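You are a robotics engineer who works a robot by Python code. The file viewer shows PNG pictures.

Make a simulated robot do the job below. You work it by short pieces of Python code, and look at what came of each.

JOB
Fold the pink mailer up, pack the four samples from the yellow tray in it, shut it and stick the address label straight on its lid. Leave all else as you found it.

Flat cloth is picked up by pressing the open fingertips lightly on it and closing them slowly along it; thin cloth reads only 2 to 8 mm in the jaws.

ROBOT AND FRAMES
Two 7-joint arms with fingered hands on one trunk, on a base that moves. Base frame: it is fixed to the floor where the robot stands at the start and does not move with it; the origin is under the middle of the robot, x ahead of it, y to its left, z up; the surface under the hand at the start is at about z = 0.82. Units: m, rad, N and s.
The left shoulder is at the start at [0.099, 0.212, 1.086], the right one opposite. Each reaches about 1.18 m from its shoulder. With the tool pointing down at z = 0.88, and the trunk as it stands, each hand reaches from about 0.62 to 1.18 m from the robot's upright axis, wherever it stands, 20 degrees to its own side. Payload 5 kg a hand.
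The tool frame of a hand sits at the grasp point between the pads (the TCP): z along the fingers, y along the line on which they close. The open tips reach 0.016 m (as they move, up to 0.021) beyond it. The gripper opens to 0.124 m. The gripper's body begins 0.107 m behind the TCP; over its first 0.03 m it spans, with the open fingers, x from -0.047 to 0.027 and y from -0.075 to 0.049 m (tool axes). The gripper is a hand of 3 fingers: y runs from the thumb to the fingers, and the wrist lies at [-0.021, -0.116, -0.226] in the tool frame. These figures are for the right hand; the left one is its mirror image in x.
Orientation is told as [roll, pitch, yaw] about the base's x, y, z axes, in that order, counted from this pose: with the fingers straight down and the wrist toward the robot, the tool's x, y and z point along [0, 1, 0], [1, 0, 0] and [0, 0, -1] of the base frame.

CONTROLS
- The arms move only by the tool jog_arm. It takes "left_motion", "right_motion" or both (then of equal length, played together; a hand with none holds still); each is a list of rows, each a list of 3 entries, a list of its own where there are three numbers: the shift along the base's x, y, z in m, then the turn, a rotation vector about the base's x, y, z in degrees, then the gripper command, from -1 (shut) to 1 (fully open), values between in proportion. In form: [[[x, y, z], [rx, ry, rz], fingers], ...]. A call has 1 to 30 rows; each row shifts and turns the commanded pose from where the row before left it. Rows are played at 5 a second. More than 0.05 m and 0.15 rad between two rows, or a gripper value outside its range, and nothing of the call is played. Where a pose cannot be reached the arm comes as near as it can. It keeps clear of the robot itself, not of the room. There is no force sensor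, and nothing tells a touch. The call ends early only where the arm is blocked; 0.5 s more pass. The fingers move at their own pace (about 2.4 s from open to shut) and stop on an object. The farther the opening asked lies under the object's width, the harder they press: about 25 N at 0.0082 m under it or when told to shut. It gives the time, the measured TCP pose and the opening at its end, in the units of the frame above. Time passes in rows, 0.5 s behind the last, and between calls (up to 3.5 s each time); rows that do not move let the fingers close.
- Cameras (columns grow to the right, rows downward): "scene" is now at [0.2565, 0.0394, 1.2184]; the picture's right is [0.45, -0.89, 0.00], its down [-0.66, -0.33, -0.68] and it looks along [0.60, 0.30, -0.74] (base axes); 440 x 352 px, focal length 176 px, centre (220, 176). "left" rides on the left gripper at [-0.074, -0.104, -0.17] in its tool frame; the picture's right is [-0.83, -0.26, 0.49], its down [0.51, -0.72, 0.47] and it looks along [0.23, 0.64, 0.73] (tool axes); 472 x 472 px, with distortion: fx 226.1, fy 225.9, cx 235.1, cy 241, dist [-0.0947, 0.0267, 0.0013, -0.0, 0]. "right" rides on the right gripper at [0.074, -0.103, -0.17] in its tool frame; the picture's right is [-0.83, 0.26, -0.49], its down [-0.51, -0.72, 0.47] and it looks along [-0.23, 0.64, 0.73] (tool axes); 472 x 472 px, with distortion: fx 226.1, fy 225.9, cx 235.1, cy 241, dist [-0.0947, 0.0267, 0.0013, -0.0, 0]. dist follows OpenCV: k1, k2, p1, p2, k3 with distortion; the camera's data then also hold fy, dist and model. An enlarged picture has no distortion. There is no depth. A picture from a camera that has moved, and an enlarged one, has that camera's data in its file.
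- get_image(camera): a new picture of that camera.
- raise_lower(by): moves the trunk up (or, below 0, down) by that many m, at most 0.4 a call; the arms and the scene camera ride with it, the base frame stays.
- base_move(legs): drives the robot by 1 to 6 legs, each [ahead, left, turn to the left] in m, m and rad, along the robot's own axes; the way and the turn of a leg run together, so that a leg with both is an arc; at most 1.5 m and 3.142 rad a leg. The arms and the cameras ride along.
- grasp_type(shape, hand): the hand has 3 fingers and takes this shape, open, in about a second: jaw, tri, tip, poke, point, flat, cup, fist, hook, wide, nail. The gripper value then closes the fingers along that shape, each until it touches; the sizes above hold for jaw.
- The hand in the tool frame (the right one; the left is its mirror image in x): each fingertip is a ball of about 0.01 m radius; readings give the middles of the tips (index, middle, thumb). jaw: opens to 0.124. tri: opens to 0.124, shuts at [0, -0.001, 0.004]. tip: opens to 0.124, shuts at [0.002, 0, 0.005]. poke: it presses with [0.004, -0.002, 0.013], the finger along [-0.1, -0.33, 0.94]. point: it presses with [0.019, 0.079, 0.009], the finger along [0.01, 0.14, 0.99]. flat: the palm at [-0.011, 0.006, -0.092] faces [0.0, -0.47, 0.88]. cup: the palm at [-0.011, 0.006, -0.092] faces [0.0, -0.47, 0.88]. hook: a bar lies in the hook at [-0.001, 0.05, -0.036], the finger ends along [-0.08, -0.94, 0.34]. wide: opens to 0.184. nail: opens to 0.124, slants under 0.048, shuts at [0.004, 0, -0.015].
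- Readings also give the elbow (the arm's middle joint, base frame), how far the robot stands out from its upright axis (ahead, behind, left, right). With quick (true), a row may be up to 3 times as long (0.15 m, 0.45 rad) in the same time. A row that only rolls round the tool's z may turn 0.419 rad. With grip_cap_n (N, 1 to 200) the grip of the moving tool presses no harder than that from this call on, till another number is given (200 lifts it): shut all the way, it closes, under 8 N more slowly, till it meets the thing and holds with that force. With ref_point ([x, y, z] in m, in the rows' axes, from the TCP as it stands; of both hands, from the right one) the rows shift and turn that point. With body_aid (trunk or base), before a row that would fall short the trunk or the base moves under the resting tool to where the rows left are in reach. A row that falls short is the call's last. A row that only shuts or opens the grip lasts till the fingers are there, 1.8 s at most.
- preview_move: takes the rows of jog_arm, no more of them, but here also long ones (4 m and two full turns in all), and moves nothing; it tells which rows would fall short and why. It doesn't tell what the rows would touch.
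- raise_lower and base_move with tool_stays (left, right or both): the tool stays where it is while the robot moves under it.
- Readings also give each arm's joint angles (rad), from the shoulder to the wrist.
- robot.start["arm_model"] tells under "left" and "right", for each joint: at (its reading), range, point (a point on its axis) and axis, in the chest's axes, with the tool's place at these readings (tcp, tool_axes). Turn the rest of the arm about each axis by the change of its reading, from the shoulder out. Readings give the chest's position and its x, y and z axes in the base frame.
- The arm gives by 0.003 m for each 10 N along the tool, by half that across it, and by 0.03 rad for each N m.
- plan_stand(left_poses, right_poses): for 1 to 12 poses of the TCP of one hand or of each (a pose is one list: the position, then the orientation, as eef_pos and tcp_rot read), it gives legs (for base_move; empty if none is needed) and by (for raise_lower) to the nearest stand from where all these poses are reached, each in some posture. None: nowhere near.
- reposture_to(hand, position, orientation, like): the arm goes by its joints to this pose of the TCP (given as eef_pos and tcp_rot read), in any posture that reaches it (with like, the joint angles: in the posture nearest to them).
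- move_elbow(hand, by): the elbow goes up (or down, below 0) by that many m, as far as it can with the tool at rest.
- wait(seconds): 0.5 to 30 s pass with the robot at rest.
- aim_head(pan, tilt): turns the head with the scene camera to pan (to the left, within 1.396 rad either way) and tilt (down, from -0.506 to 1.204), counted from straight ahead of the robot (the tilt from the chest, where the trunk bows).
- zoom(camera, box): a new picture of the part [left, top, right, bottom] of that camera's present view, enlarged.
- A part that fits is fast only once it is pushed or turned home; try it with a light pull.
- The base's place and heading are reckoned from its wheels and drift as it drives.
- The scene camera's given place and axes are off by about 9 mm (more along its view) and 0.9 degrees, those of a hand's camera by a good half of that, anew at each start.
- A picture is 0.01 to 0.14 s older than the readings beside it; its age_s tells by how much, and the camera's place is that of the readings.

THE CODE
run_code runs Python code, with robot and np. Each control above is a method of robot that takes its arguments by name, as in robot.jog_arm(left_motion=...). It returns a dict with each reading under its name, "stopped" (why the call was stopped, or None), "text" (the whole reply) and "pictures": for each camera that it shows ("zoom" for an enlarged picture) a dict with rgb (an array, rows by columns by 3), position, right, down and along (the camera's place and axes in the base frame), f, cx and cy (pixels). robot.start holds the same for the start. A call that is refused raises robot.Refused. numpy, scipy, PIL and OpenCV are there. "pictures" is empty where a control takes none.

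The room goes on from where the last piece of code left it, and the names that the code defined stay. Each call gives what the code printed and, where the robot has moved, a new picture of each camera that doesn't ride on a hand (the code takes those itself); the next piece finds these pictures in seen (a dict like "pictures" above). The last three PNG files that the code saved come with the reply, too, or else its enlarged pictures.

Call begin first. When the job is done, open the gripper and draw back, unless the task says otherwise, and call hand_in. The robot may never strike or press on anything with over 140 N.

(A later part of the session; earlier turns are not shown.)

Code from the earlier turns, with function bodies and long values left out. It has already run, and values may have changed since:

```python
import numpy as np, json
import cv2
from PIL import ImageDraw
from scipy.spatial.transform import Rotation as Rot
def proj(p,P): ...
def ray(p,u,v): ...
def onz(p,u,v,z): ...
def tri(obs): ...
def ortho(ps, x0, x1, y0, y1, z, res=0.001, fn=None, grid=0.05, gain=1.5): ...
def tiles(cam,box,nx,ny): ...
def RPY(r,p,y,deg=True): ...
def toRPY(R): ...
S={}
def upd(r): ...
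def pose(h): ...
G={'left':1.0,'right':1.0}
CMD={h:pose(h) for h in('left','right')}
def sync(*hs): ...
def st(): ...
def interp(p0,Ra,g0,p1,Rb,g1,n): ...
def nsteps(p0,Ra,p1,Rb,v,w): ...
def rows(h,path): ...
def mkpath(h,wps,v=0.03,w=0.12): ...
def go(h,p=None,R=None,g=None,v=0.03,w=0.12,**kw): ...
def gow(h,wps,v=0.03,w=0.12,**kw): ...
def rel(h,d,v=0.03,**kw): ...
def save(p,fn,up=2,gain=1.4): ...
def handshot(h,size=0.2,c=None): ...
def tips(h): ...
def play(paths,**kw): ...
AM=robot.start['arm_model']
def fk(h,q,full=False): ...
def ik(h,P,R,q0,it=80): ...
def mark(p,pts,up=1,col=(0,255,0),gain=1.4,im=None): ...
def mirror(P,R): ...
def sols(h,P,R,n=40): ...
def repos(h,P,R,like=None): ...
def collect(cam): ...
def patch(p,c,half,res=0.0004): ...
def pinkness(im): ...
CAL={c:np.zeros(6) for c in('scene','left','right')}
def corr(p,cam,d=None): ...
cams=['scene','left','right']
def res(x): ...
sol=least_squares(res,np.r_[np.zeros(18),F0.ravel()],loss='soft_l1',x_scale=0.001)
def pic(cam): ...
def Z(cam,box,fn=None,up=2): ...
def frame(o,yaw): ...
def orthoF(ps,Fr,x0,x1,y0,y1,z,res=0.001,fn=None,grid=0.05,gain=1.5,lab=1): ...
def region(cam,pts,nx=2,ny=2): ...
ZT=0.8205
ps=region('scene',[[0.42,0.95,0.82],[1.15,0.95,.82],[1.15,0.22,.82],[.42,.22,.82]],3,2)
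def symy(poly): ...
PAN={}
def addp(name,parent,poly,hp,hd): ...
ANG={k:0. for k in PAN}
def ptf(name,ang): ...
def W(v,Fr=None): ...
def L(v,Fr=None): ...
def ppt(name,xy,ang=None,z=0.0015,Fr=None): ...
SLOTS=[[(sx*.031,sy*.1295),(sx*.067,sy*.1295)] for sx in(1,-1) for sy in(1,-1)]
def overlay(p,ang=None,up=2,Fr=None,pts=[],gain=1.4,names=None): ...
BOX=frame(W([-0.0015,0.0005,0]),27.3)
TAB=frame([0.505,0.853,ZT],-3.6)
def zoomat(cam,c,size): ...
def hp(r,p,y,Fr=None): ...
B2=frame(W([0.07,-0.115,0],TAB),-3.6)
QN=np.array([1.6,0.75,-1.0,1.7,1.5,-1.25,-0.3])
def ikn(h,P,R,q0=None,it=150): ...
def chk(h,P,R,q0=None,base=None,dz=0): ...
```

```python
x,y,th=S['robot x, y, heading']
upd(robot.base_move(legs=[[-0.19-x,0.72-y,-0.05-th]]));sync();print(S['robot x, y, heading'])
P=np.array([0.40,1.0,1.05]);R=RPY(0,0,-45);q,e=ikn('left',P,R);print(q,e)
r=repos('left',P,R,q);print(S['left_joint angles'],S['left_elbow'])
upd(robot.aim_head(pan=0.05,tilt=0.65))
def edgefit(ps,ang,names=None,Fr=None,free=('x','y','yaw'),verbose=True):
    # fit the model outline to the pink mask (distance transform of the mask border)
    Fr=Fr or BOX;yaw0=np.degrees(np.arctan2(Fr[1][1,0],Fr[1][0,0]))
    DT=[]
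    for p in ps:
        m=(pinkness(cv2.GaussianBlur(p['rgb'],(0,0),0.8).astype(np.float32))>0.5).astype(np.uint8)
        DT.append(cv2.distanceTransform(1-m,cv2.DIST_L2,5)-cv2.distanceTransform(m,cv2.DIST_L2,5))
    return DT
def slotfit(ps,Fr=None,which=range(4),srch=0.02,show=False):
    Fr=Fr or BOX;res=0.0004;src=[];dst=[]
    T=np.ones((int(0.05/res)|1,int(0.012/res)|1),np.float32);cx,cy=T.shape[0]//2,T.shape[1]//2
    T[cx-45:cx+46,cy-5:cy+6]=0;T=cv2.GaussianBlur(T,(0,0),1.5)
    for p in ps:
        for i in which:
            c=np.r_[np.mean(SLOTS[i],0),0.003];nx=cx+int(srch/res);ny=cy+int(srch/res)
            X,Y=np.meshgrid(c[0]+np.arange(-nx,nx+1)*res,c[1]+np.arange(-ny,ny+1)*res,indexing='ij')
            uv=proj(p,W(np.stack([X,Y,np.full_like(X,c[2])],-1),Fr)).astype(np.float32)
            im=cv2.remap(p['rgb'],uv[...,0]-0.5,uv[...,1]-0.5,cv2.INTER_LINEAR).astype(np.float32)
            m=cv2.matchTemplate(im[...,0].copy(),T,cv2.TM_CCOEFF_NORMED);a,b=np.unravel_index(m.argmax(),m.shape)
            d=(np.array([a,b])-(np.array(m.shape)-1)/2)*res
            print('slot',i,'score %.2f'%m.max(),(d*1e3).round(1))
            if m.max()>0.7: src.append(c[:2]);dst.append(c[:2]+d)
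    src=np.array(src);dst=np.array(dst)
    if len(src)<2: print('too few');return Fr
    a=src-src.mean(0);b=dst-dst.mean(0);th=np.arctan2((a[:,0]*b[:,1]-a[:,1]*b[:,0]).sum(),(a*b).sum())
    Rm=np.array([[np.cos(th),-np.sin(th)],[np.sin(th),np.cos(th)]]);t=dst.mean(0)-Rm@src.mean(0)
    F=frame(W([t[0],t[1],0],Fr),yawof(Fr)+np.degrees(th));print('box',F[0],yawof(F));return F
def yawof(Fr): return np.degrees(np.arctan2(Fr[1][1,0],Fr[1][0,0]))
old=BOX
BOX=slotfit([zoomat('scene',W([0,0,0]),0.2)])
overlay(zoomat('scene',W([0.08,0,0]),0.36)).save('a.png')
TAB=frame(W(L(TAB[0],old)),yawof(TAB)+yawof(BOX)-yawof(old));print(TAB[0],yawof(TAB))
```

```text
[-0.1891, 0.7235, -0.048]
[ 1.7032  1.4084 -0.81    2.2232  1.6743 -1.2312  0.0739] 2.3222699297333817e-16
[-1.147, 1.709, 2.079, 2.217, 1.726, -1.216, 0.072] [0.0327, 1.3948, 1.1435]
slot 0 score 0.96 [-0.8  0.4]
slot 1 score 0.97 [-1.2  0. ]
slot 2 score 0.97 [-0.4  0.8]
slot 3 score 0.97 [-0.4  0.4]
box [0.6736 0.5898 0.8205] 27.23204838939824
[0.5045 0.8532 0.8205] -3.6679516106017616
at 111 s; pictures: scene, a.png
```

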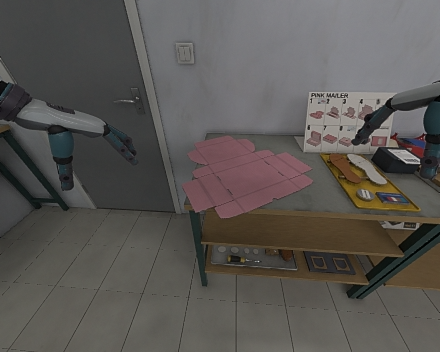

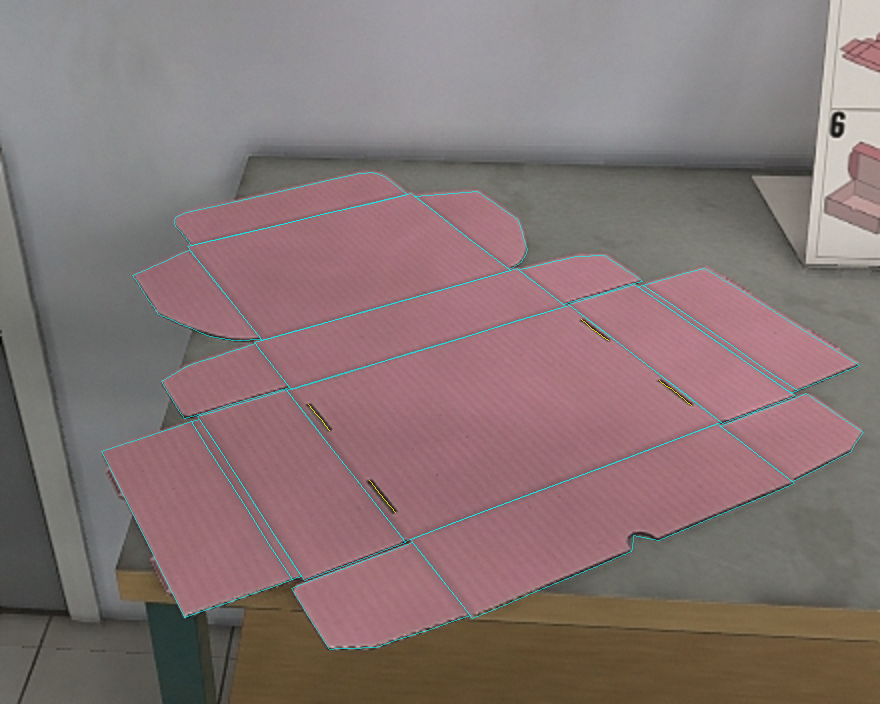

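```python
P=np.array([0.50,0.98,1.02]);R=RPY(0,0,-45);q,e=ikn('left',P,R,[1.3,0.9,-0.8,2.0,1.3,-1.3,0]);print(q,e)
try:
    r=repos('left',P,R,q);print(r['text'])
except Exception as ex: print(ex)
```

```text
[ 1.8466  1.2138 -0.963   2.011   1.5886 -1.2577  0.0326] 2.6578671584950797e-16
time_s: 121.7
left_eef_pos: [0.4993, 0.9798, 1.0197]
left_tcp_rot: [0.001, 0.0, -0.786]
left_width: 0.124
left_shape: jaw
left_fingertips: [[-0.0096, 0.0709, 0.0038], [0.0157, 0.0723, 0.0045], [0.0006, -0.0721, 0.0017]]
left_joint angles: [-0.904, 1.876, 1.712, 2.012, 1.674, -1.112, 0.023]
left_elbow: [0.1073, 1.3654, 1.1594]
right_eef_pos: [0.3981, 0.3503, 1.0996]
right_tcp_rot: [0.0, 0.003, 0.3]
right_width: 0.1179
right_shape: jaw
right_fingertips: [[0.0089, 0.0702, 0.0043], [-0.0154, 0.071, 0.0049], [-0.0002, -0.0736, 0.0024]]
right_joint angles: [2.082, 1.396, -1.033, 2.178, 1.553, -1.379, 0.454]
right_elbow: [-0.0152, 0.0335, 1.1475]
trunk travel left (down, up): [-0.332, 0.232]
robot x, y, heading: [-0.1891, 0.7235, -0.048]
stands out: [0.765, 0.288, 0.741, 0.763]
chest position: [-0.1167, 0.7177, 1.1506]
chest axes: [[0.8332, -0.039, -0.5516], [0.0468, 0.9989, 0.0], [0.551, -0.0259, 0.8341]]
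head pan, tilt: [0.051, 0.651]
at 122 s; pictures: scene
```

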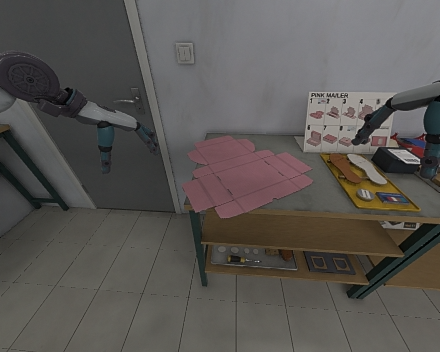

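```python
r=upd(robot.move_elbow(hand='left',by=-0.08));sync('left');print(S['left_joint angles'],S['left_elbow'])
q=np.array(S['left_joint angles'])
for q1,q2 in[(0.3,1.5),(1.3,1.15)]:
    qq=np.array(S['left_joint angles']);s=qq[0]+qq[2];qq[0]=q1;qq[2]=s-q1;qq[1]=q2
    P,R=pose('left');qq,e=ik('left',P,R,qq);print('want',qq,e)
    try:
        r=repos('left',P,R,qq);print(S['left_joint angles'],S['left_elbow'])
    except Exception as ex: print(ex)
```

```text
[-0.906, 1.876, 1.712, 2.012, 1.674, -1.112, 0.023] [0.1073, 1.3654, 1.1594]
want [ 0.0598  2.0825  0.5101  2.013   2.0273 -0.6827 -0.1329] 5.4591063577775036e-05
[0.049, 2.07, 0.527, 2.014, 2.016, -0.693, -0.129] [0.0804, 1.3293, 1.3359]
want [ 1.7555  1.1916 -0.8504  2.0107  1.5681 -1.2979  0.0287] 7.000940882126624e-06
[1.717, 1.182, -0.813, 2.012, 1.553, -1.311, 0.031] [0.127, 1.3525, 1.0791]
at 133 s; pictures: scene
```

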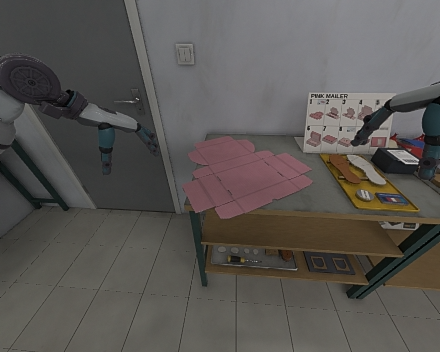

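```python
go('right',W([0.02,0,0.12]),hp(0,0,70),1);go('right',W([0.02,0,0.03]),v=0.02);upd(robot.wait(seconds=0.6));st()
def descend(h,n,step=0.001,d=(0,0,-1)):
    for k in range(n):
        rel(h,np.array(d)*step);p,R=pose(h)
        print('cmd z %.4f'%CMD[h][0][2],'err',((p-CMD[h][0])*1e3).round(1),'rot',Rot.from_matrix(R@CMD[h][1].T).as_rotvec(degrees=True).round(1),'tipz',np.array(tips(h))[:,2].round(4),np.array(S[h+'_fingertips'])[:,1:].round(4).tolist())
descend('right',4,0.002);descend('right',7,0.001)
overlay(zoomat('scene',W([0.0,0,0.03]),0.2),pts=tips('right')).save('a.png')
```

```text
left [0.5    0.9802 1.0186] [ -0.2  -0.2 -45. ] w 0.124 jaw err mm [-0.1  1.  -0.9] deg [-0.1  0.1 -0. ]
right [0.6926 0.5983 0.85  ] [ 0.2  0.2 97.2] w 0.1179 jaw err mm [ 1.2 -0.6 -0.5] deg [-0.2  0.1 -0.1]
cmd z 0.8485 err [ 1.3 -0.5 -0.2] rot [-0.2  0.1 -0.1] tipz [0.8437 0.8431 0.8462] [[0.0702, 0.0043], [0.071, 0.0049], [-0.0736, 0.0024]]
cmd z 0.8465 err [ 0.2 -0.1 -0.2] rot [-0.2  0.1 -0.1] tipz [0.8417 0.8411 0.8442] [[0.0702, 0.0043], [0.071, 0.0049], [-0.0736, 0.0024]]
cmd z 0.8445 err [ 1.8 -0.   0.7] rot [-0.2  0.1 -0.1] tipz [0.8406 0.84   0.8431] [[0.0702, 0.0043], [0.071, 0.0049], [-0.0736, 0.0024]]
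cmd z 0.8425 err [ 1.5 -0.2 -0.7] rot [-0.2  0.1 -0.1] tipz [0.8372 0.8366 0.8397] [[0.0702, 0.0043], [0.071, 0.0049], [-0.0736, 0.0024]]
cmd z 0.8415 err [ 1.4 -0.3  0.6] rot [-0.2  0.1 -0.1] tipz [0.8375 0.8369 0.84  ] [[0.0702, 0.0043], [0.071, 0.0049], [-0.0736, 0.0024]]
cmd z 0.8405 err [ 0.9 -0.3  1.1] rot [-0.2  0.1 -0.1] tipz [0.837  0.8364 0.8395] [[0.0702, 0.0043], [0.071, 0.0049], [-0.0736, 0.0024]]
cmd z 0.8395 err [ 2.5  0.1 -0.1] rot [-0.2  0.1 -0.1] tipz [0.8348 0.8342 0.8373] [[0.0702, 0.0043], [0.071, 0.0049], [-0.0736, 0.0024]]
cmd z 0.8385 err [2.5 0.1 0.7] rot [-0.1  0.  -0.1] tipz [0.8348 0.8341 0.8369] [[0.0702, 0.0043], [0.071, 0.0049], [-0.0736, 0.0024]]
cmd z 0.8375 err [2.4 0.1 1.5] rot [ 0.  -0.1 -0. ] tipz [0.8347 0.8341 0.8366] [[0.0702, 0.0043], [0.071, 0.0049], [-0.0736, 0.0024]]
cmd z 0.8365 err [ 2.9 -0.   0.6] rot [ 0.3  0.1 -0.2] tipz [0.8332 0.8336 0.8343] [[0.0702, 0.0043], [0.0714, 0.0039], [-0.0736, 0.0024]]
cmd z 0.8355 err [ 3.  -0.1  1.8] rot [ 0.3 -0.  -0.2] tipz [0.8334 0.8338 0.8345] [[0.0702, 0.0043], [0.0714, 0.0039], [-0.0736, 0.0024]]
at 144 s; pictures: scene, a.png
```

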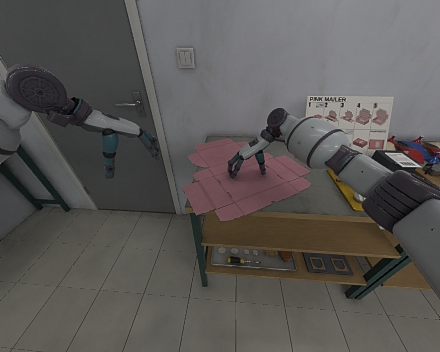

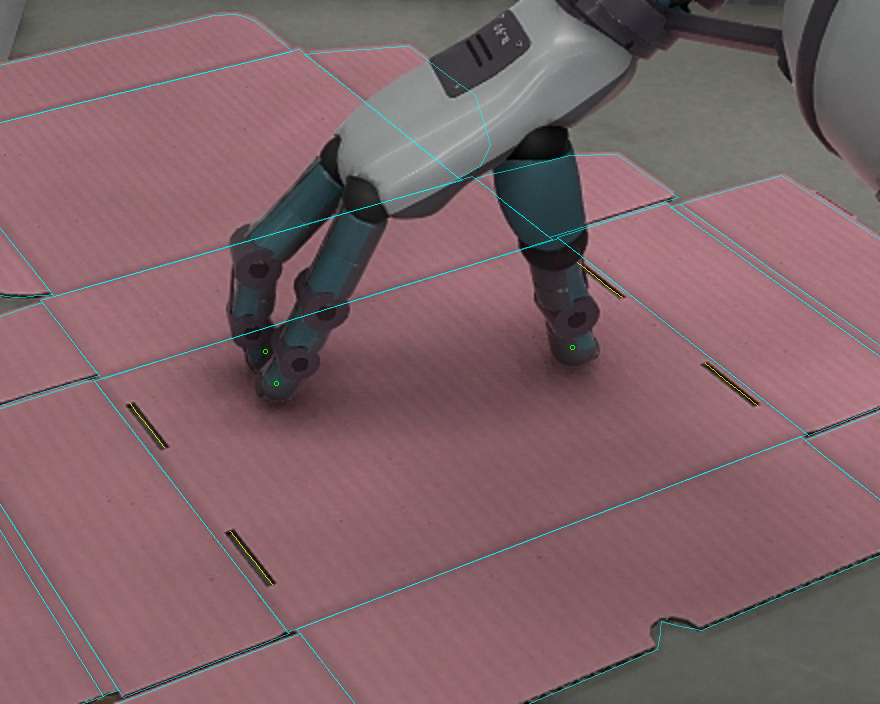

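```python
def dragpath(h,F1,F0=None,v=0.012,w=2.5):
    F0=F0 or BOX;p,R=CMD[h];pl=L(p,F0);Rl=F0[1].T@R
    dy=(yawof(F1)-yawof(F0)+180)%360-180
    n=max(1,int(np.ceil(max(np.linalg.norm(F1[0]-F0[0])/v,abs(dy)/w))))
    out=[]
    for k in range(1,n+1):
        F=frame(F0[0]+(F1[0]-F0[0])*k/n,yawof(F0)+dy*k/n);out.append((W(pl,F),F[1]@Rl,G[h]))
    return out
B2=frame(W([0.07,-0.115,0],TAB),yawof(TAB))
rel('right',[0,0,-0.0005])
play({'right':dragpath('right',B2)});upd(robot.wait(seconds=0.6));st()
BOX=B2
p=zoomat('scene',W([0,0,0]),0.2);BOX=slotfit([p])
overlay(zoomat('scene',W([0.05,0,0]),0.36),pts=tips('right')).save('a.png')
```

```text
left [0.4998 0.9802 1.0189] [ -0.2  -0.2 -45. ] w 0.124 jaw err mm [-0.3  1.  -0.6] deg [-0.1  0.1 -0. ]
right [0.5892 0.7322 0.8378] [ 0.2 -0.6 66.4] w 0.1227 jaw err mm [ 2.2 -0.5  2.8] deg [ 0.6 -0.1  0.1]
slot 0 score 0.28 [-16.4 -12.8]
slot 1 score 0.37 [-9.2 11.2]
slot 2 score 0.16 [-20.   -4.4]
slot 3 score 0.17 [-18.4  14.4]
too few
at 148 s; pictures: scene, a.png
```

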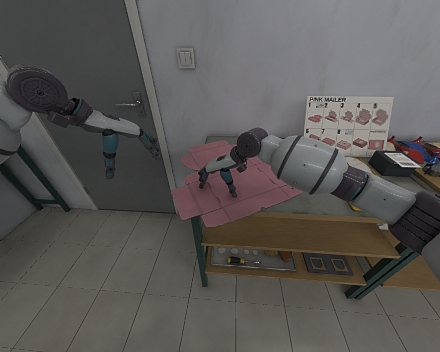

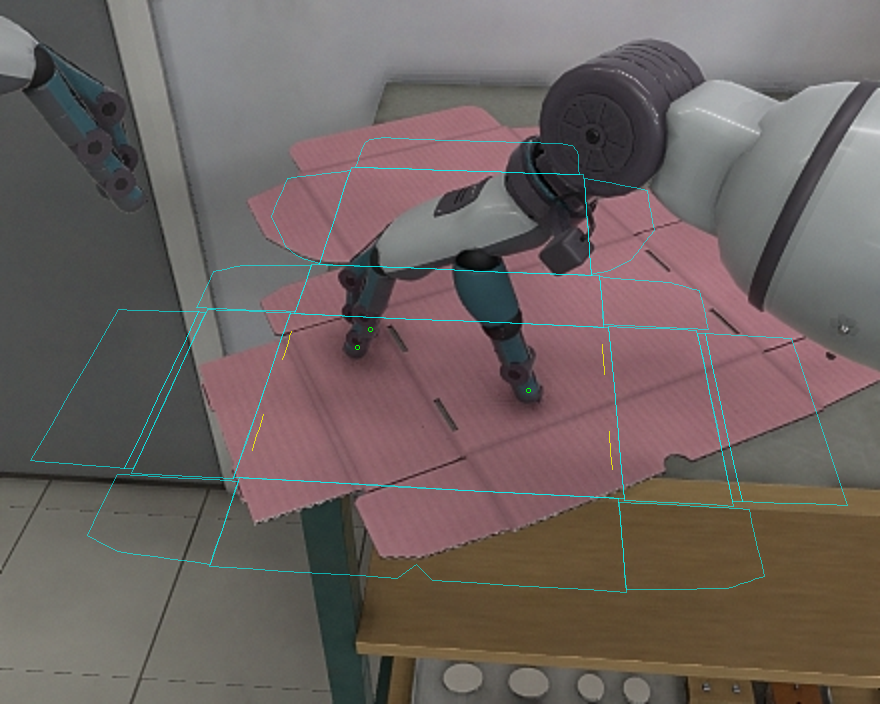

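```python
rel('right',[0,0,0.06]);go('right',[0.6,0.42,1.0],RPY(0,0,70));
BOX=frame([0.665,0.61,ZT],25)
p=zoomat('scene',W([0,0,0]),0.22);BOX=slotfit([p],srch=0.03);BOX=slotfit([p],srch=0.008)
overlay(zoomat('scene',W([0.05,0,0]),0.36),pts=tips('right')).save('a.png')
for n,xy in[('front corner',(-.166,.1325)),('front crease',(-.092,.1325)),('outL front',(-.093,.21)),('outL back',(.093,.21)),('inL f',(-.087,.287)),('inL b',(.087,.287)),('lid L',(.345,.125)),('lid L0',(.165,.125)),('tuck',(.413,.12))]:
    print(n,L(W([xy[0],xy[1],0]),TAB))
```

```text
slot 0 score 0.97 [-10.4  28.8]
slot 1 score 0.96 [-8.8 28.8]
slot 2 score 0.96 [-10.   28.4]
slot 3 score 0.97 [-8.4 28.4]
box [0.6444 0.6319 0.8205] 25.339080056230067
slot 0 score 0.96 [-0.4  0. ]
slot 1 score 0.97 [ 0.  -0.4]
slot 2 score 0.97 [0.4 0. ]
slot 3 score 0.98 [0.4 0. ]
box [0.6445 0.6319 0.8205] 25.363140725416425
front corner [-0.0556 -0.1766  0.    ]
front crease [ 0.0092 -0.1407  0.    ]
outL front [-0.0293 -0.0734  0.    ]
outL back [0.1333 0.0168 0.    ]
inL f [-0.0615 -0.0032  0.    ]
inL b [0.0907 0.0812 0.    ]
lid L [0.3949 0.0648 0.    ]
lid L0 [ 0.2375 -0.0226  0.    ]
tuck [0.4568 0.0934 0.    ]
at 152 s; pictures: scene, a.png
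```

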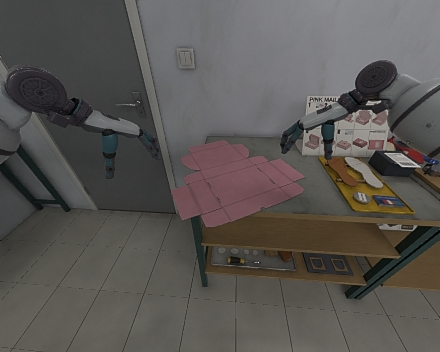

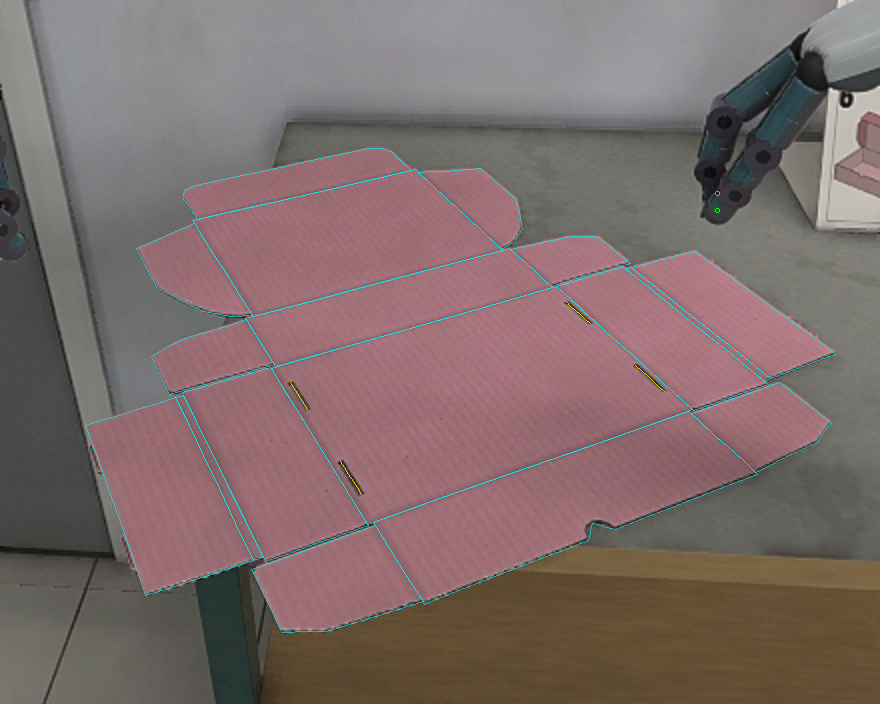

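```python
def shape(h,s):
    upd(robot.grasp_type(shape=s,hand=h));G[h]=1.0
def FT(h): return np.array(S[h+'_fingertips'])
def pushpose(h,name,ang,xy,R,balls,gap=0.0,side=-1,rad=0.0103):
    # put the balls (tool frame) against the panel: side -1 = outer face, +1 = inner face
    Rp,t=ptf(name,ang);n=BOX[1]@Rp[:,2]*side;c=ppt(name,xy,ang)
    B=np.atleast_2d(balls)@R.T;ref=B.mean(0);P=c-ref
    d=((B+P-c)@n).min()
    return P+n*(rad+0.0015+gap-d)
def A(**k):
    a=dict(ANG);a.update(k);return a
def prev(h,path):
    out=[]
    p,R=CMD[h];sub=path[::max(1,int(np.ceil(len(path)/28)))]+[path[-1]]
    t=robot.preview_move(**{h+'_motion':rows(h,sub)})['text'];return t.split('\n')[0] if t.startswith('every') else t
shape('right','flat');print(FT('right'))
RF=hp(0,0,15)
bl=FT('right')[:2]
P0=pushpose('right','front',A(front=0),(-0.152,0.108),RF,bl,gap=0.008)
print([L(P0+RF@t,TAB) for t in FT('right')],[L(P0+RF@t) for t in FT('right')])
arc=[(pushpose('right','front',A(front=a),(-0.152+min(a,40)/40*0.008,0.108-min(a,40)/40*0.02),RF,bl),RF,1) for a in range(0,101,5)]
pre=P0+BOX[1]@[-0.05,0,0]
path=mkpath('right',[(pre+[0,0,0.13],RF),(pre,RF),(P0,RF)])
print(prev('right',path+arc))
lp=mkpath('left',[(W([0.005,-0.03,0.12]),hp(0,0,-90)),(W([0.005,-0.03,0.03]),None)])
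print(prev('left',lp))
```

```text
[[ 0.0158  0.1127 -0.0232]
 [-0.0148  0.126  -0.0167]
 [ 0.0583  0.0645 -0.0553]]
[array([-0.0468, -0.1849, -0.0183]), array([-0.016 , -0.1976, -0.0248]), array([-0.111 , -0.1878,  0.0138])] [array([-0.1624,  0.1211, -0.0183]), array([-0.1416,  0.0949, -0.0248]), array([-0.2199,  0.1496,  0.0138])]
every row is in reach
every row is in reach
at 153 s; pictures: scene
```

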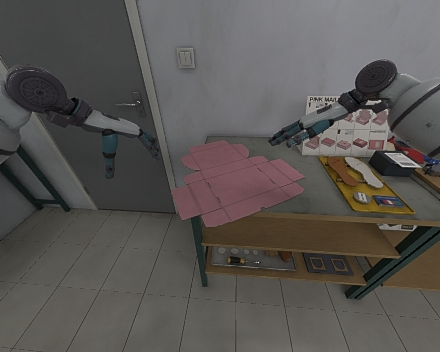

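```python
P0=pushpose('right','front',A(front=0),(-0.157,0.112),RF,bl,gap=0.008)
pre=P0+BOX[1]@[-0.05,0,0]
gow('right',[(pre+[0,0,0.16],RF)])
play({'left':lp});go('left',W([0.005,-0.03,0.0155]),v=0.005)
gow('right',[(pre,RF)],v=0.025);go('right',P0,v=0.012);upd(robot.wait(seconds=0.5));st()
print([L(t,TAB) for t in tips('right')])
a=overlay(zoomat('scene',W([-0.1,0.05,0.0]),0.2),pts=tips('right')+tips('left'));a.save('a.png')
overlay(pic('right'),pts=tips('right')).save('b.png')
```

```text
left [0.6622 0.6076 0.8376] [  0.3  -0.4 -64.6] w 0.124 jaw err mm [0.3 0.7 1.6] deg [-0.2 -0.4  0. ]
right [0.3651 0.5871 0.7801] [ 0.1  0.1 40.6] w 0.0 flat err mm [ 1.  -1.1  1.1] deg [0.  0.1 0.3]
[array([-0.0497, -0.1826, -0.0144]), array([-0.0176, -0.1941, -0.0163]), array([-0.1077, -0.1895,  0.0178])]
at 165 s; pictures: scene, a.png, b.png
```

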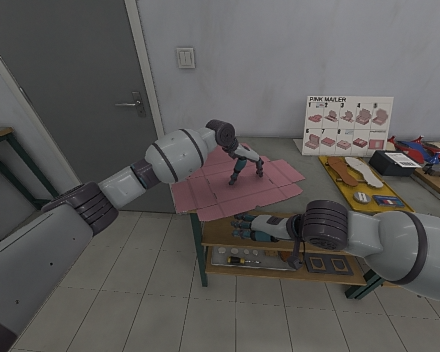

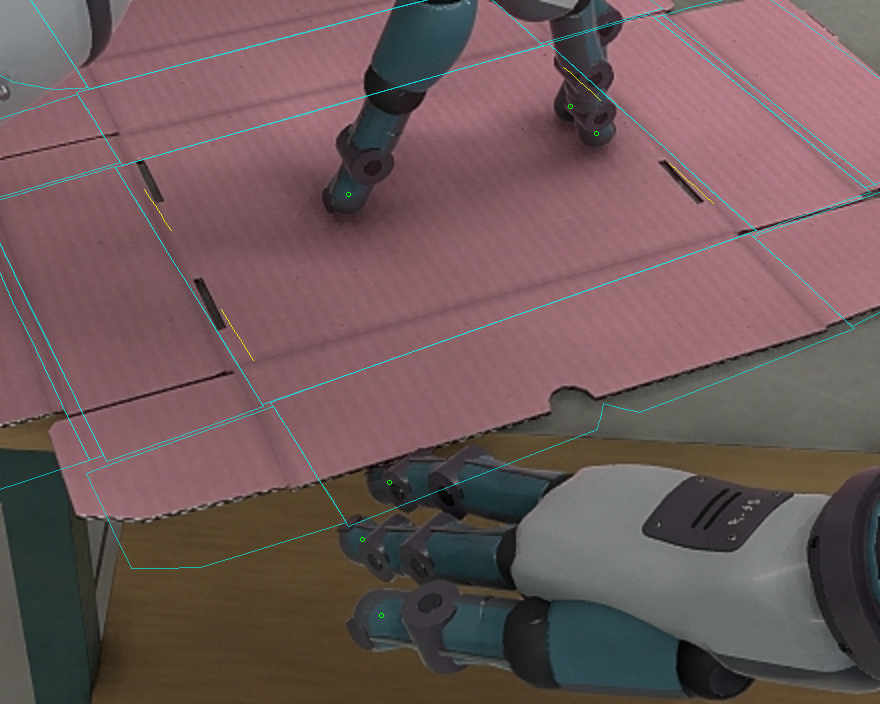

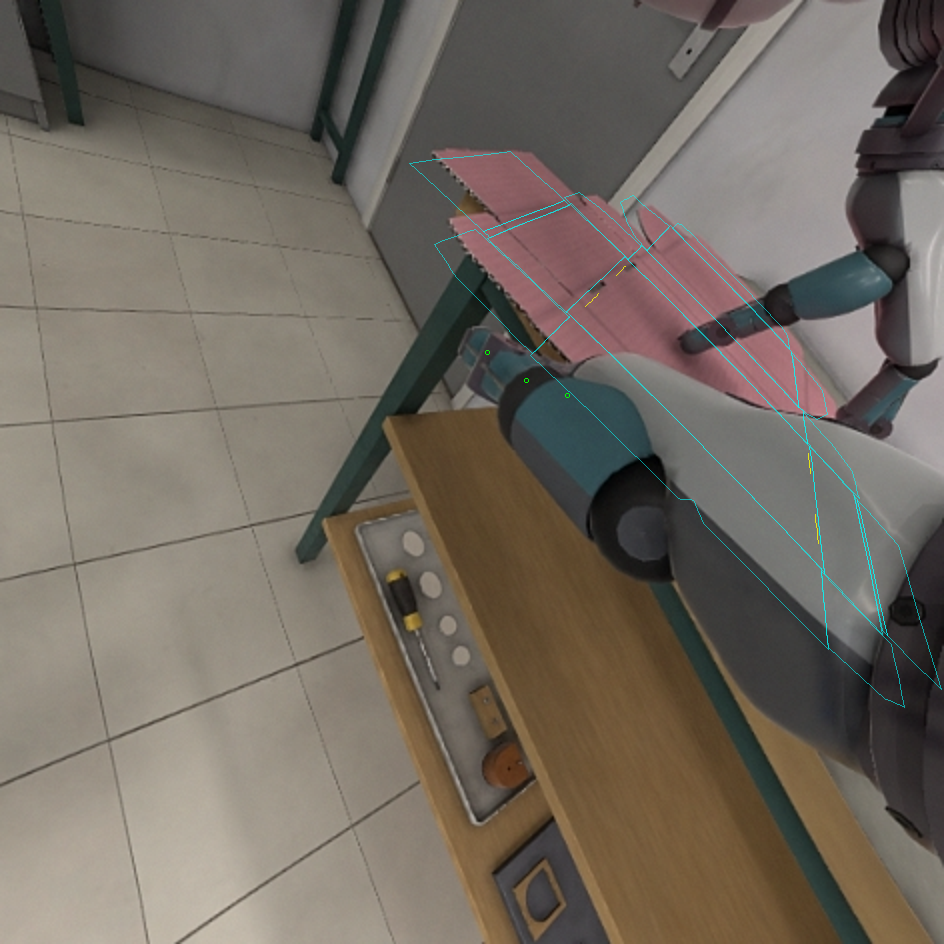

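```python
print(FT('right'))
rel('right',BOX[1]@[-0.025,0,0],v=0.012);upd(robot.wait(seconds=1));print(FT('right'));st()
p=zoomat('scene',W([0,0,0]),0.2);BOX=slotfit([p],which=[0,2,3],srch=0.03);BOX=slotfit([p],which=[0,2,3],srch=0.008)
print(L(W([-.166,.1325,0]),TAB),[L(t) for t in tips('left')])
a=overlay(zoomat('scene',W([-0.1,0.05,0.0]),0.2),pts=tips('right')+tips('left'));a.save('a.png')
overlay(pic('left'),pts=tips('right')).save('b.png')
```

```text
[[ 0.0153  0.116  -0.0261]
 [-0.0154  0.1309 -0.0243]
 [ 0.0509  0.0696 -0.0582]]
[[ 0.0153  0.116  -0.0261]
 [-0.0154  0.1309 -0.0243]
 [ 0.0509  0.0696 -0.0582]]
left [0.6627 0.6078 0.8384] [  0.1  -0.3 -64.7] w 0.1238 jaw err mm [0.8 0.9 2.4] deg [-0.2 -0.2 -0.1]
right [0.3421 0.577  0.7804] [ 0.2  0.  40.5] w 0.0 flat err mm [ 0.6 -0.5  1.4] deg [0.1 0.1 0.1]
slot 0 score 0.84 [23.2 -4.8]
slot 2 score 0.84 [24.4  3.2]
slot 3 score 0.85 [3.2 4. ]
box [0.6568 0.6373 0.8205] 20.752272578265277
slot 0 score 0.94 [-0.4  0. ]
slot 2 score 0.96 [0.4 0. ]
slot 3 score 0.98 [0. 0.]
box [0.6568 0.6373 0.8205] 20.752272578265277
[-0.0401 -0.1537  0.    ] [array([-0.0089, -0.1011,  0.0144]), array([ 0.0167, -0.1004,  0.0131]), array([-0.01  ,  0.0422,  0.0158])]
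at 167 s; pictures: scene, a.png, b.png
```

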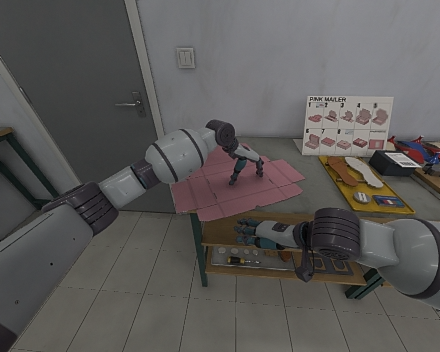

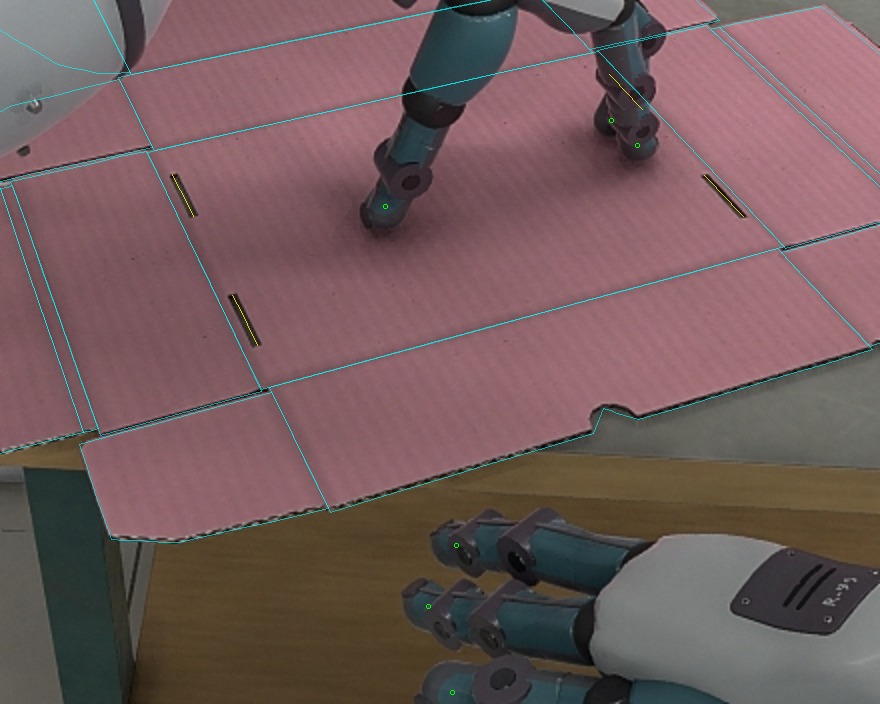

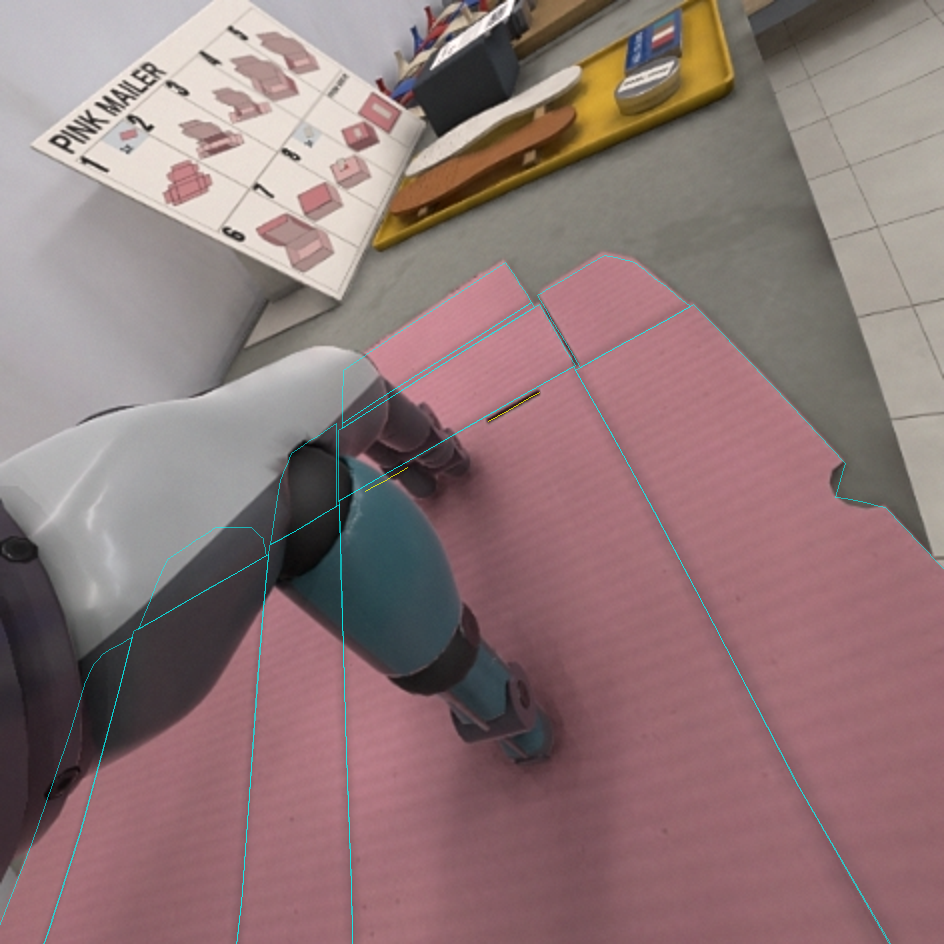

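```python
def rotin(h,axis_tool,deg):
    p,R=CMD[h];return Rot.from_rotvec(R@np.array(axis_tool,float)*np.radians(deg)).as_matrix()@R
# lean the holding hand 1 degree on to its thumb
Rl=rotin('left',[1,0,0],-1.1);print((Rl@FT('left').T)[2])
go('left',CMD['left'][0]+[0,0,-0.003],Rl,v=0.001)
RF=hp(0,0,12);bl=FT('right')[:2];mid=FT('right')[1]
Pu=W([-0.151,0.120,-0.035])-RF@mid
print([L(Pu+RF@t,TAB) for t in FT('right')])
gow('right',[(Pu+BOX[1]@[-0.04,0,0],RF),(Pu,RF)],v=0.012)
arc=[]
for a in range(0,46,5):
    k=min(a,40)/40
    arc.append((pushpose('right','front',A(front=a),(-0.151+0.012*k,0.120-0.03*k),RF,mid),RF,1))
gow('right',[arc[0]],v=0.006);play({'right':arc[1:]});upd(robot.wait(seconds=0.5));st()
a=overlay(zoomat('scene',W([-0.05,0.0,0.0]),0.25),A(front=45),pts=tips('right')+tips('left'));a.save('a.png')
overlay(pic('left'),A(front=45),pts=tips('right')).save('b.png')
```

```text
[-0.0024 -0.0038 -0.0031]
[array([-0.0515, -0.143 , -0.0332]), array([-0.0213, -0.1589, -0.035 ]), array([-0.11  , -0.1419, -0.0011])]
left [0.6634 0.6083 0.8386] [  0.3  -1.2 -64.7] w 0.1147 jaw err mm [1.5 1.4 5.6] deg [ 0.1 -0.4 -0.1]
right [0.3833 0.6153 0.8221] [-0.2  0.5 33.2] w 0.0 flat err mm [ 1.7 -1.  -0.5] deg [-0.4  0.3  0.5]
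at 176 s; pictures: scene, a.png, b.png
```

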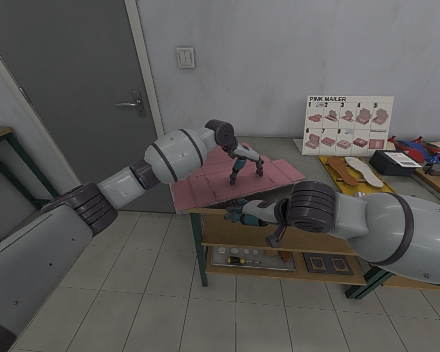

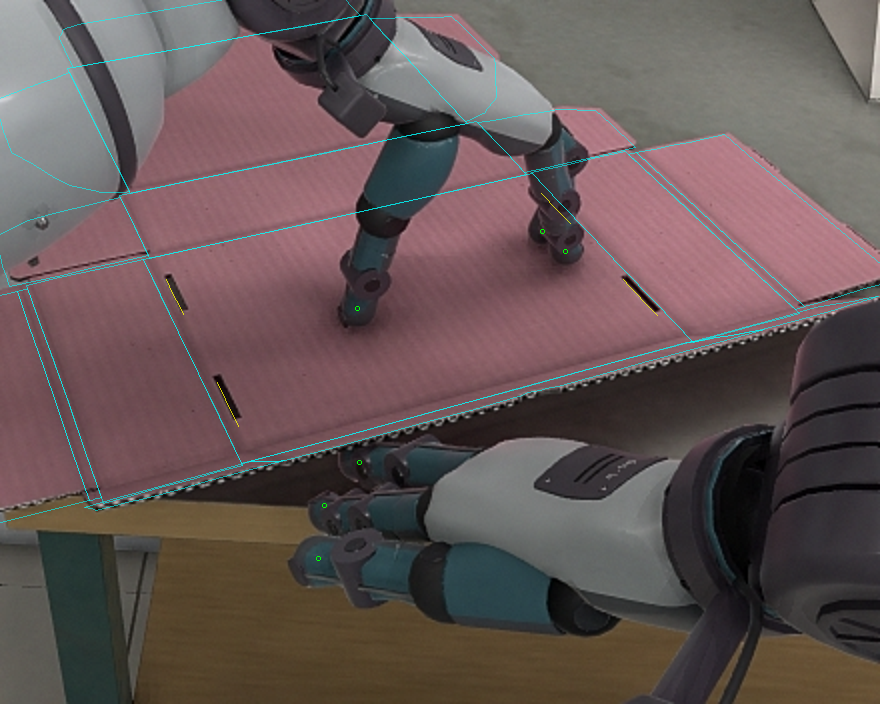

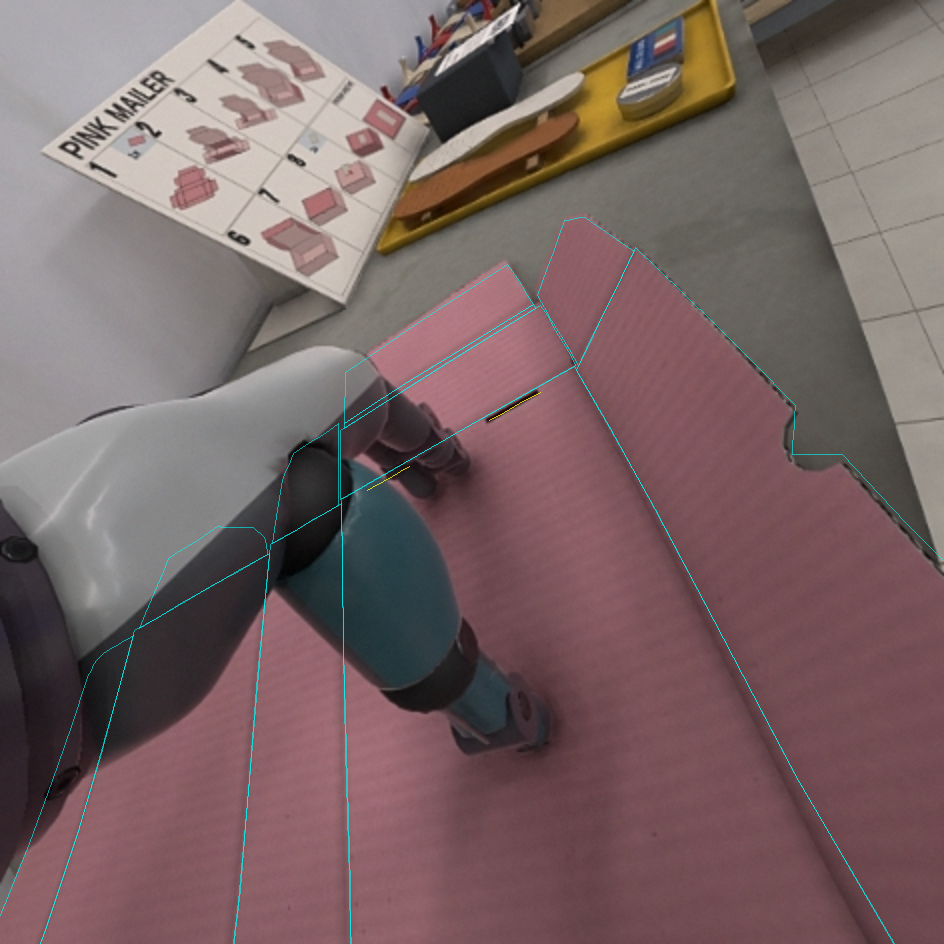

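```python
arc=[(pushpose('right','front',A(front=a),(-0.139-0.008*min(1,(a-45)/30),0.09-0.06*min(1,(a-45)/45)),RF,mid),RF,1) for a in range(50,101,5)]
play({'right':arc});upd(robot.wait(seconds=0.5));st()
overlay(pic('left'),A(front=100),pts=tips('right')).save('a.png')
play({'right':arc[::-1][1:]});upd(robot.wait(seconds=1));
def fitang(ps,name,base=None,rng=(0,150),names=None):
    # angle whose free edges lie best on image edges
    best=[]
    for p in ps:
        g=cv2.GaussianBlur(p['rgb'].astype(np.float32),(0,0),1.0);p['_e']=np.sqrt((cv2.Sobel(g,cv2.CV_32F,1,0)**2+cv2.Sobel(g,cv2.CV_32F,0,1)**2).sum(-1))
    for a in np.arange(*rng,1.0):
        an=dict(base or ANG);an[name]=a;s=[]
        for nm in names or [name]:
            P=ppt(nm,PAN[nm]['poly'],an);P=np.vstack([np.linspace(u,v,max(2,int(np.linalg.norm(u-v)/0.003))) for u,v in zip(P,np.roll(P,-1,0))])
            for p in ps:
                uv=proj(p,P).astype(np.float32);s+=list(np.minimum(cv2.remap(p['_e'],uv[None,:,0]-.5,uv[None,:,1]-.5,cv2.INTER_LINEAR)[0],80))
        best.append((np.mean(s),a))
    best.sort(reverse=True);return [(round(float(s),1),float(a)) for s,a in best[:4]]
pl=pic('left');ps_=zoomat('scene',W([-0.05,0.0,0.0]),0.25)
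f=fitang([pl,ps_],'front',names=['front','feL','feR']);print(f)
overlay(pl,A(front=f[0][1]),pts=tips('right')).save('b.png');overlay(ps_,A(front=f[0][1]),pts=tips('right')).save('c.png')
```

```text
left [0.6633 0.6069 0.8352] [  0.2  -1.3 -64.6] w 0.1117 jaw err mm [ 1.4 -0.   2.2] deg [-0.1 -0.2  0. ]
right [0.4425 0.5722 0.8536] [-0.2  0.3 33.2] w 0.0 flat err mm [ 2.7 -2.  -0.3] deg [-0.3  0.2  0.4]
[(16.0, 55.0), (15.9, 56.0), (15.8, 57.0), (15.7, 54.0)]
at 188 s; pictures: scene, a.png, b.png, c.png
```

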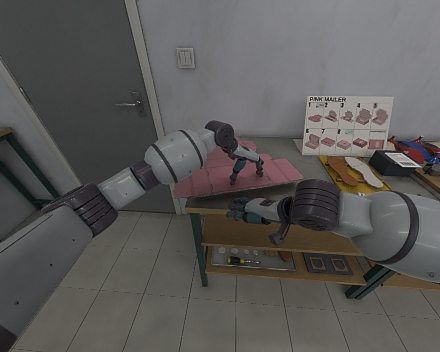

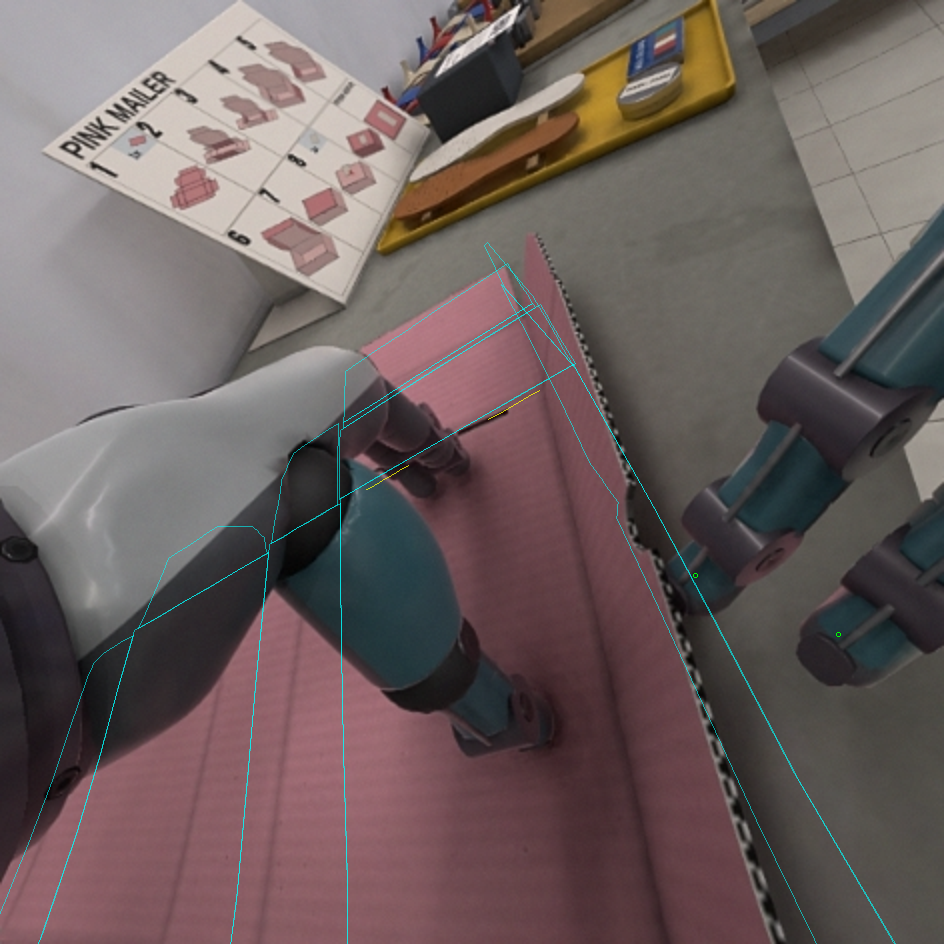

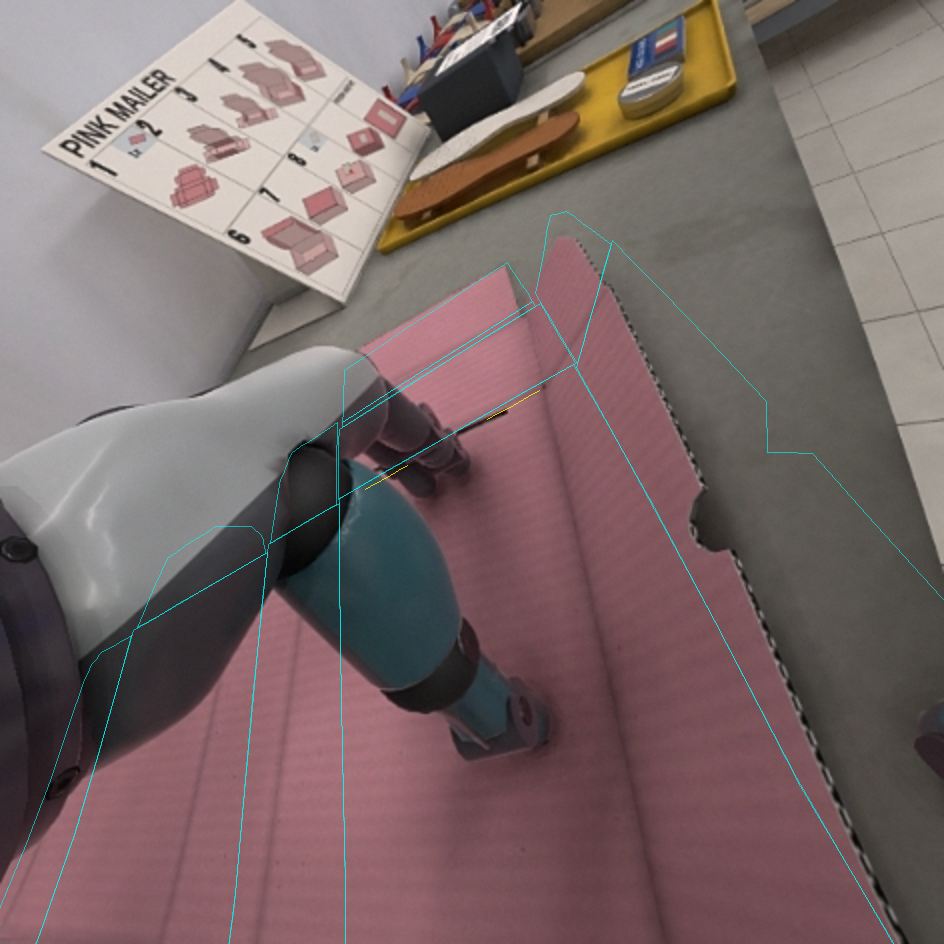

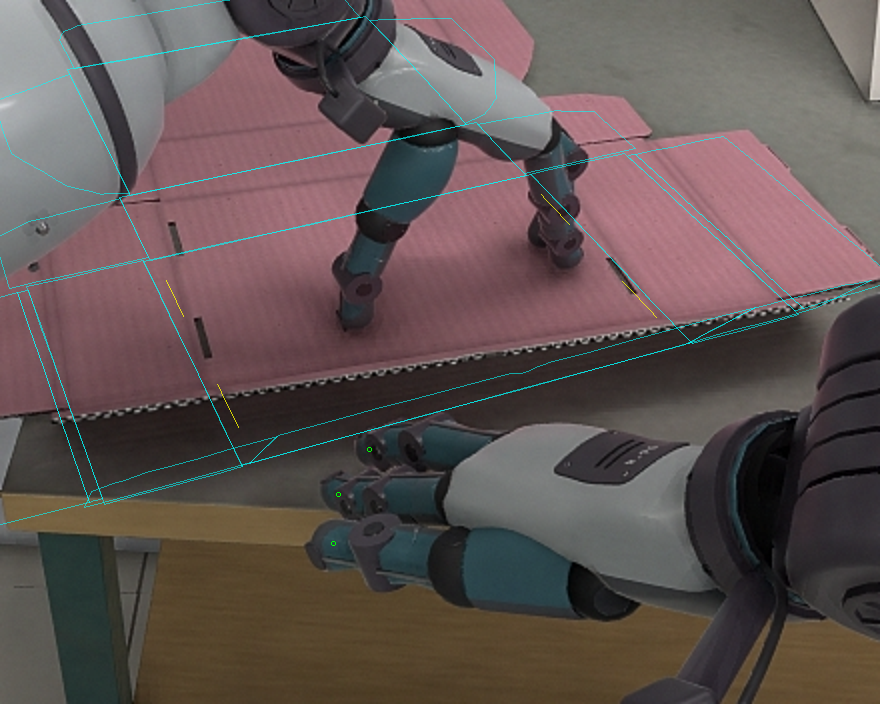

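```python
print(FT('left'),[L(t) for t in tips('left')]);st()
rel('right',BOX[1]@[-0.04,-0.03,0.05]);rel('left',[0,0,0.08]);upd(robot.wait(seconds=1));print(FT('left'));st()
BOX=frame(W([0.035,0,0]),yawof(BOX)-7)
pl=pic('left');ps_=zoomat('scene',W([0.0,0.0,0.0]),0.22)
BOX=slotfit([ps_],srch=0.025);BOX=slotfit([ps_,zoomat('left',W([0,-0.05,0]),0.2)],srch=0.006)
f=fitang([pl,ps_],'front',names=['front','feL','feR']);print(f);ANG['front']=f[0][1]
overlay(pl,pts=tips('right')).save('b.png');overlay(zoomat('scene',W([0.05,0.0,0.0]),0.36),pts=tips('right')).save('c.png')
```

```text
[[-0.0096  0.0709  0.0038]
 [ 0.0158  0.0712  0.0052]
 [-0.0017 -0.0682  0.0011]] [array([-0.0086, -0.1022,  0.0124]), array([ 0.0168, -0.1004,  0.0111]), array([-0.0122,  0.0371,  0.0119])]
left [0.6631 0.6069 0.8351] [  0.2  -1.3 -64.5] w 0.1117 jaw err mm [ 1.2 -0.   2.1] deg [-0.1 -0.3  0.1]
right [0.3876 0.6092 0.8267] [-0.1  0.1 32.7] w 0.0 flat err mm [ 2.3 -1.4 -0.4] deg [-0.1  0.1 -0. ]
[[-0.0096  0.0709  0.0038]
 [ 0.0158  0.0712  0.0052]
 [ 0.0004 -0.0719  0.0012]]
left [0.6612 0.6096 0.9121] [ -0.1  -1.  -64.6] w 0.1178 jaw err mm [-0.7  2.7 -0.9] deg [0.  0.1 0. ]
right [0.3606 0.5656 0.8775] [-0.1  0.1 32.7] w 0.0 flat err mm [ 2.1 -2.7  0.4] deg [-0.1  0.1 -0. ]
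slot 0 score 0.95 [  7.6 -10. ]
slot 1 score 0.96 [  4.4 -10.4]
slot 2 score 0.94 [ 8.  -8.8]
slot 3 score 0.97 [ 4.4 -8.8]
box [0.6977 0.6419 0.8205] 12.99217936116944
slot 0 score 0.96 [0. 0.]
slot 1 score 0.97 [0. 0.]
slot 2 score 0.94 [0. 0.]
slot 3 score 0.97 [0. 0.]
slot 0 score 0.00 [-6. -6.]
slot 1 score 0.33 [-1.2  3.2]
slot 2 score 0.00 [-6. -6.]
slot 3 score 0.98 [0.  3.2]
box [0.6976 0.6425 0.8205] 12.913794144970625
[(38.5, 41.0), (37.6, 42.0), (36.7, 40.0), (32.9, 39.0)]
at 196 s; pictures: scene, b.png, c.png
```

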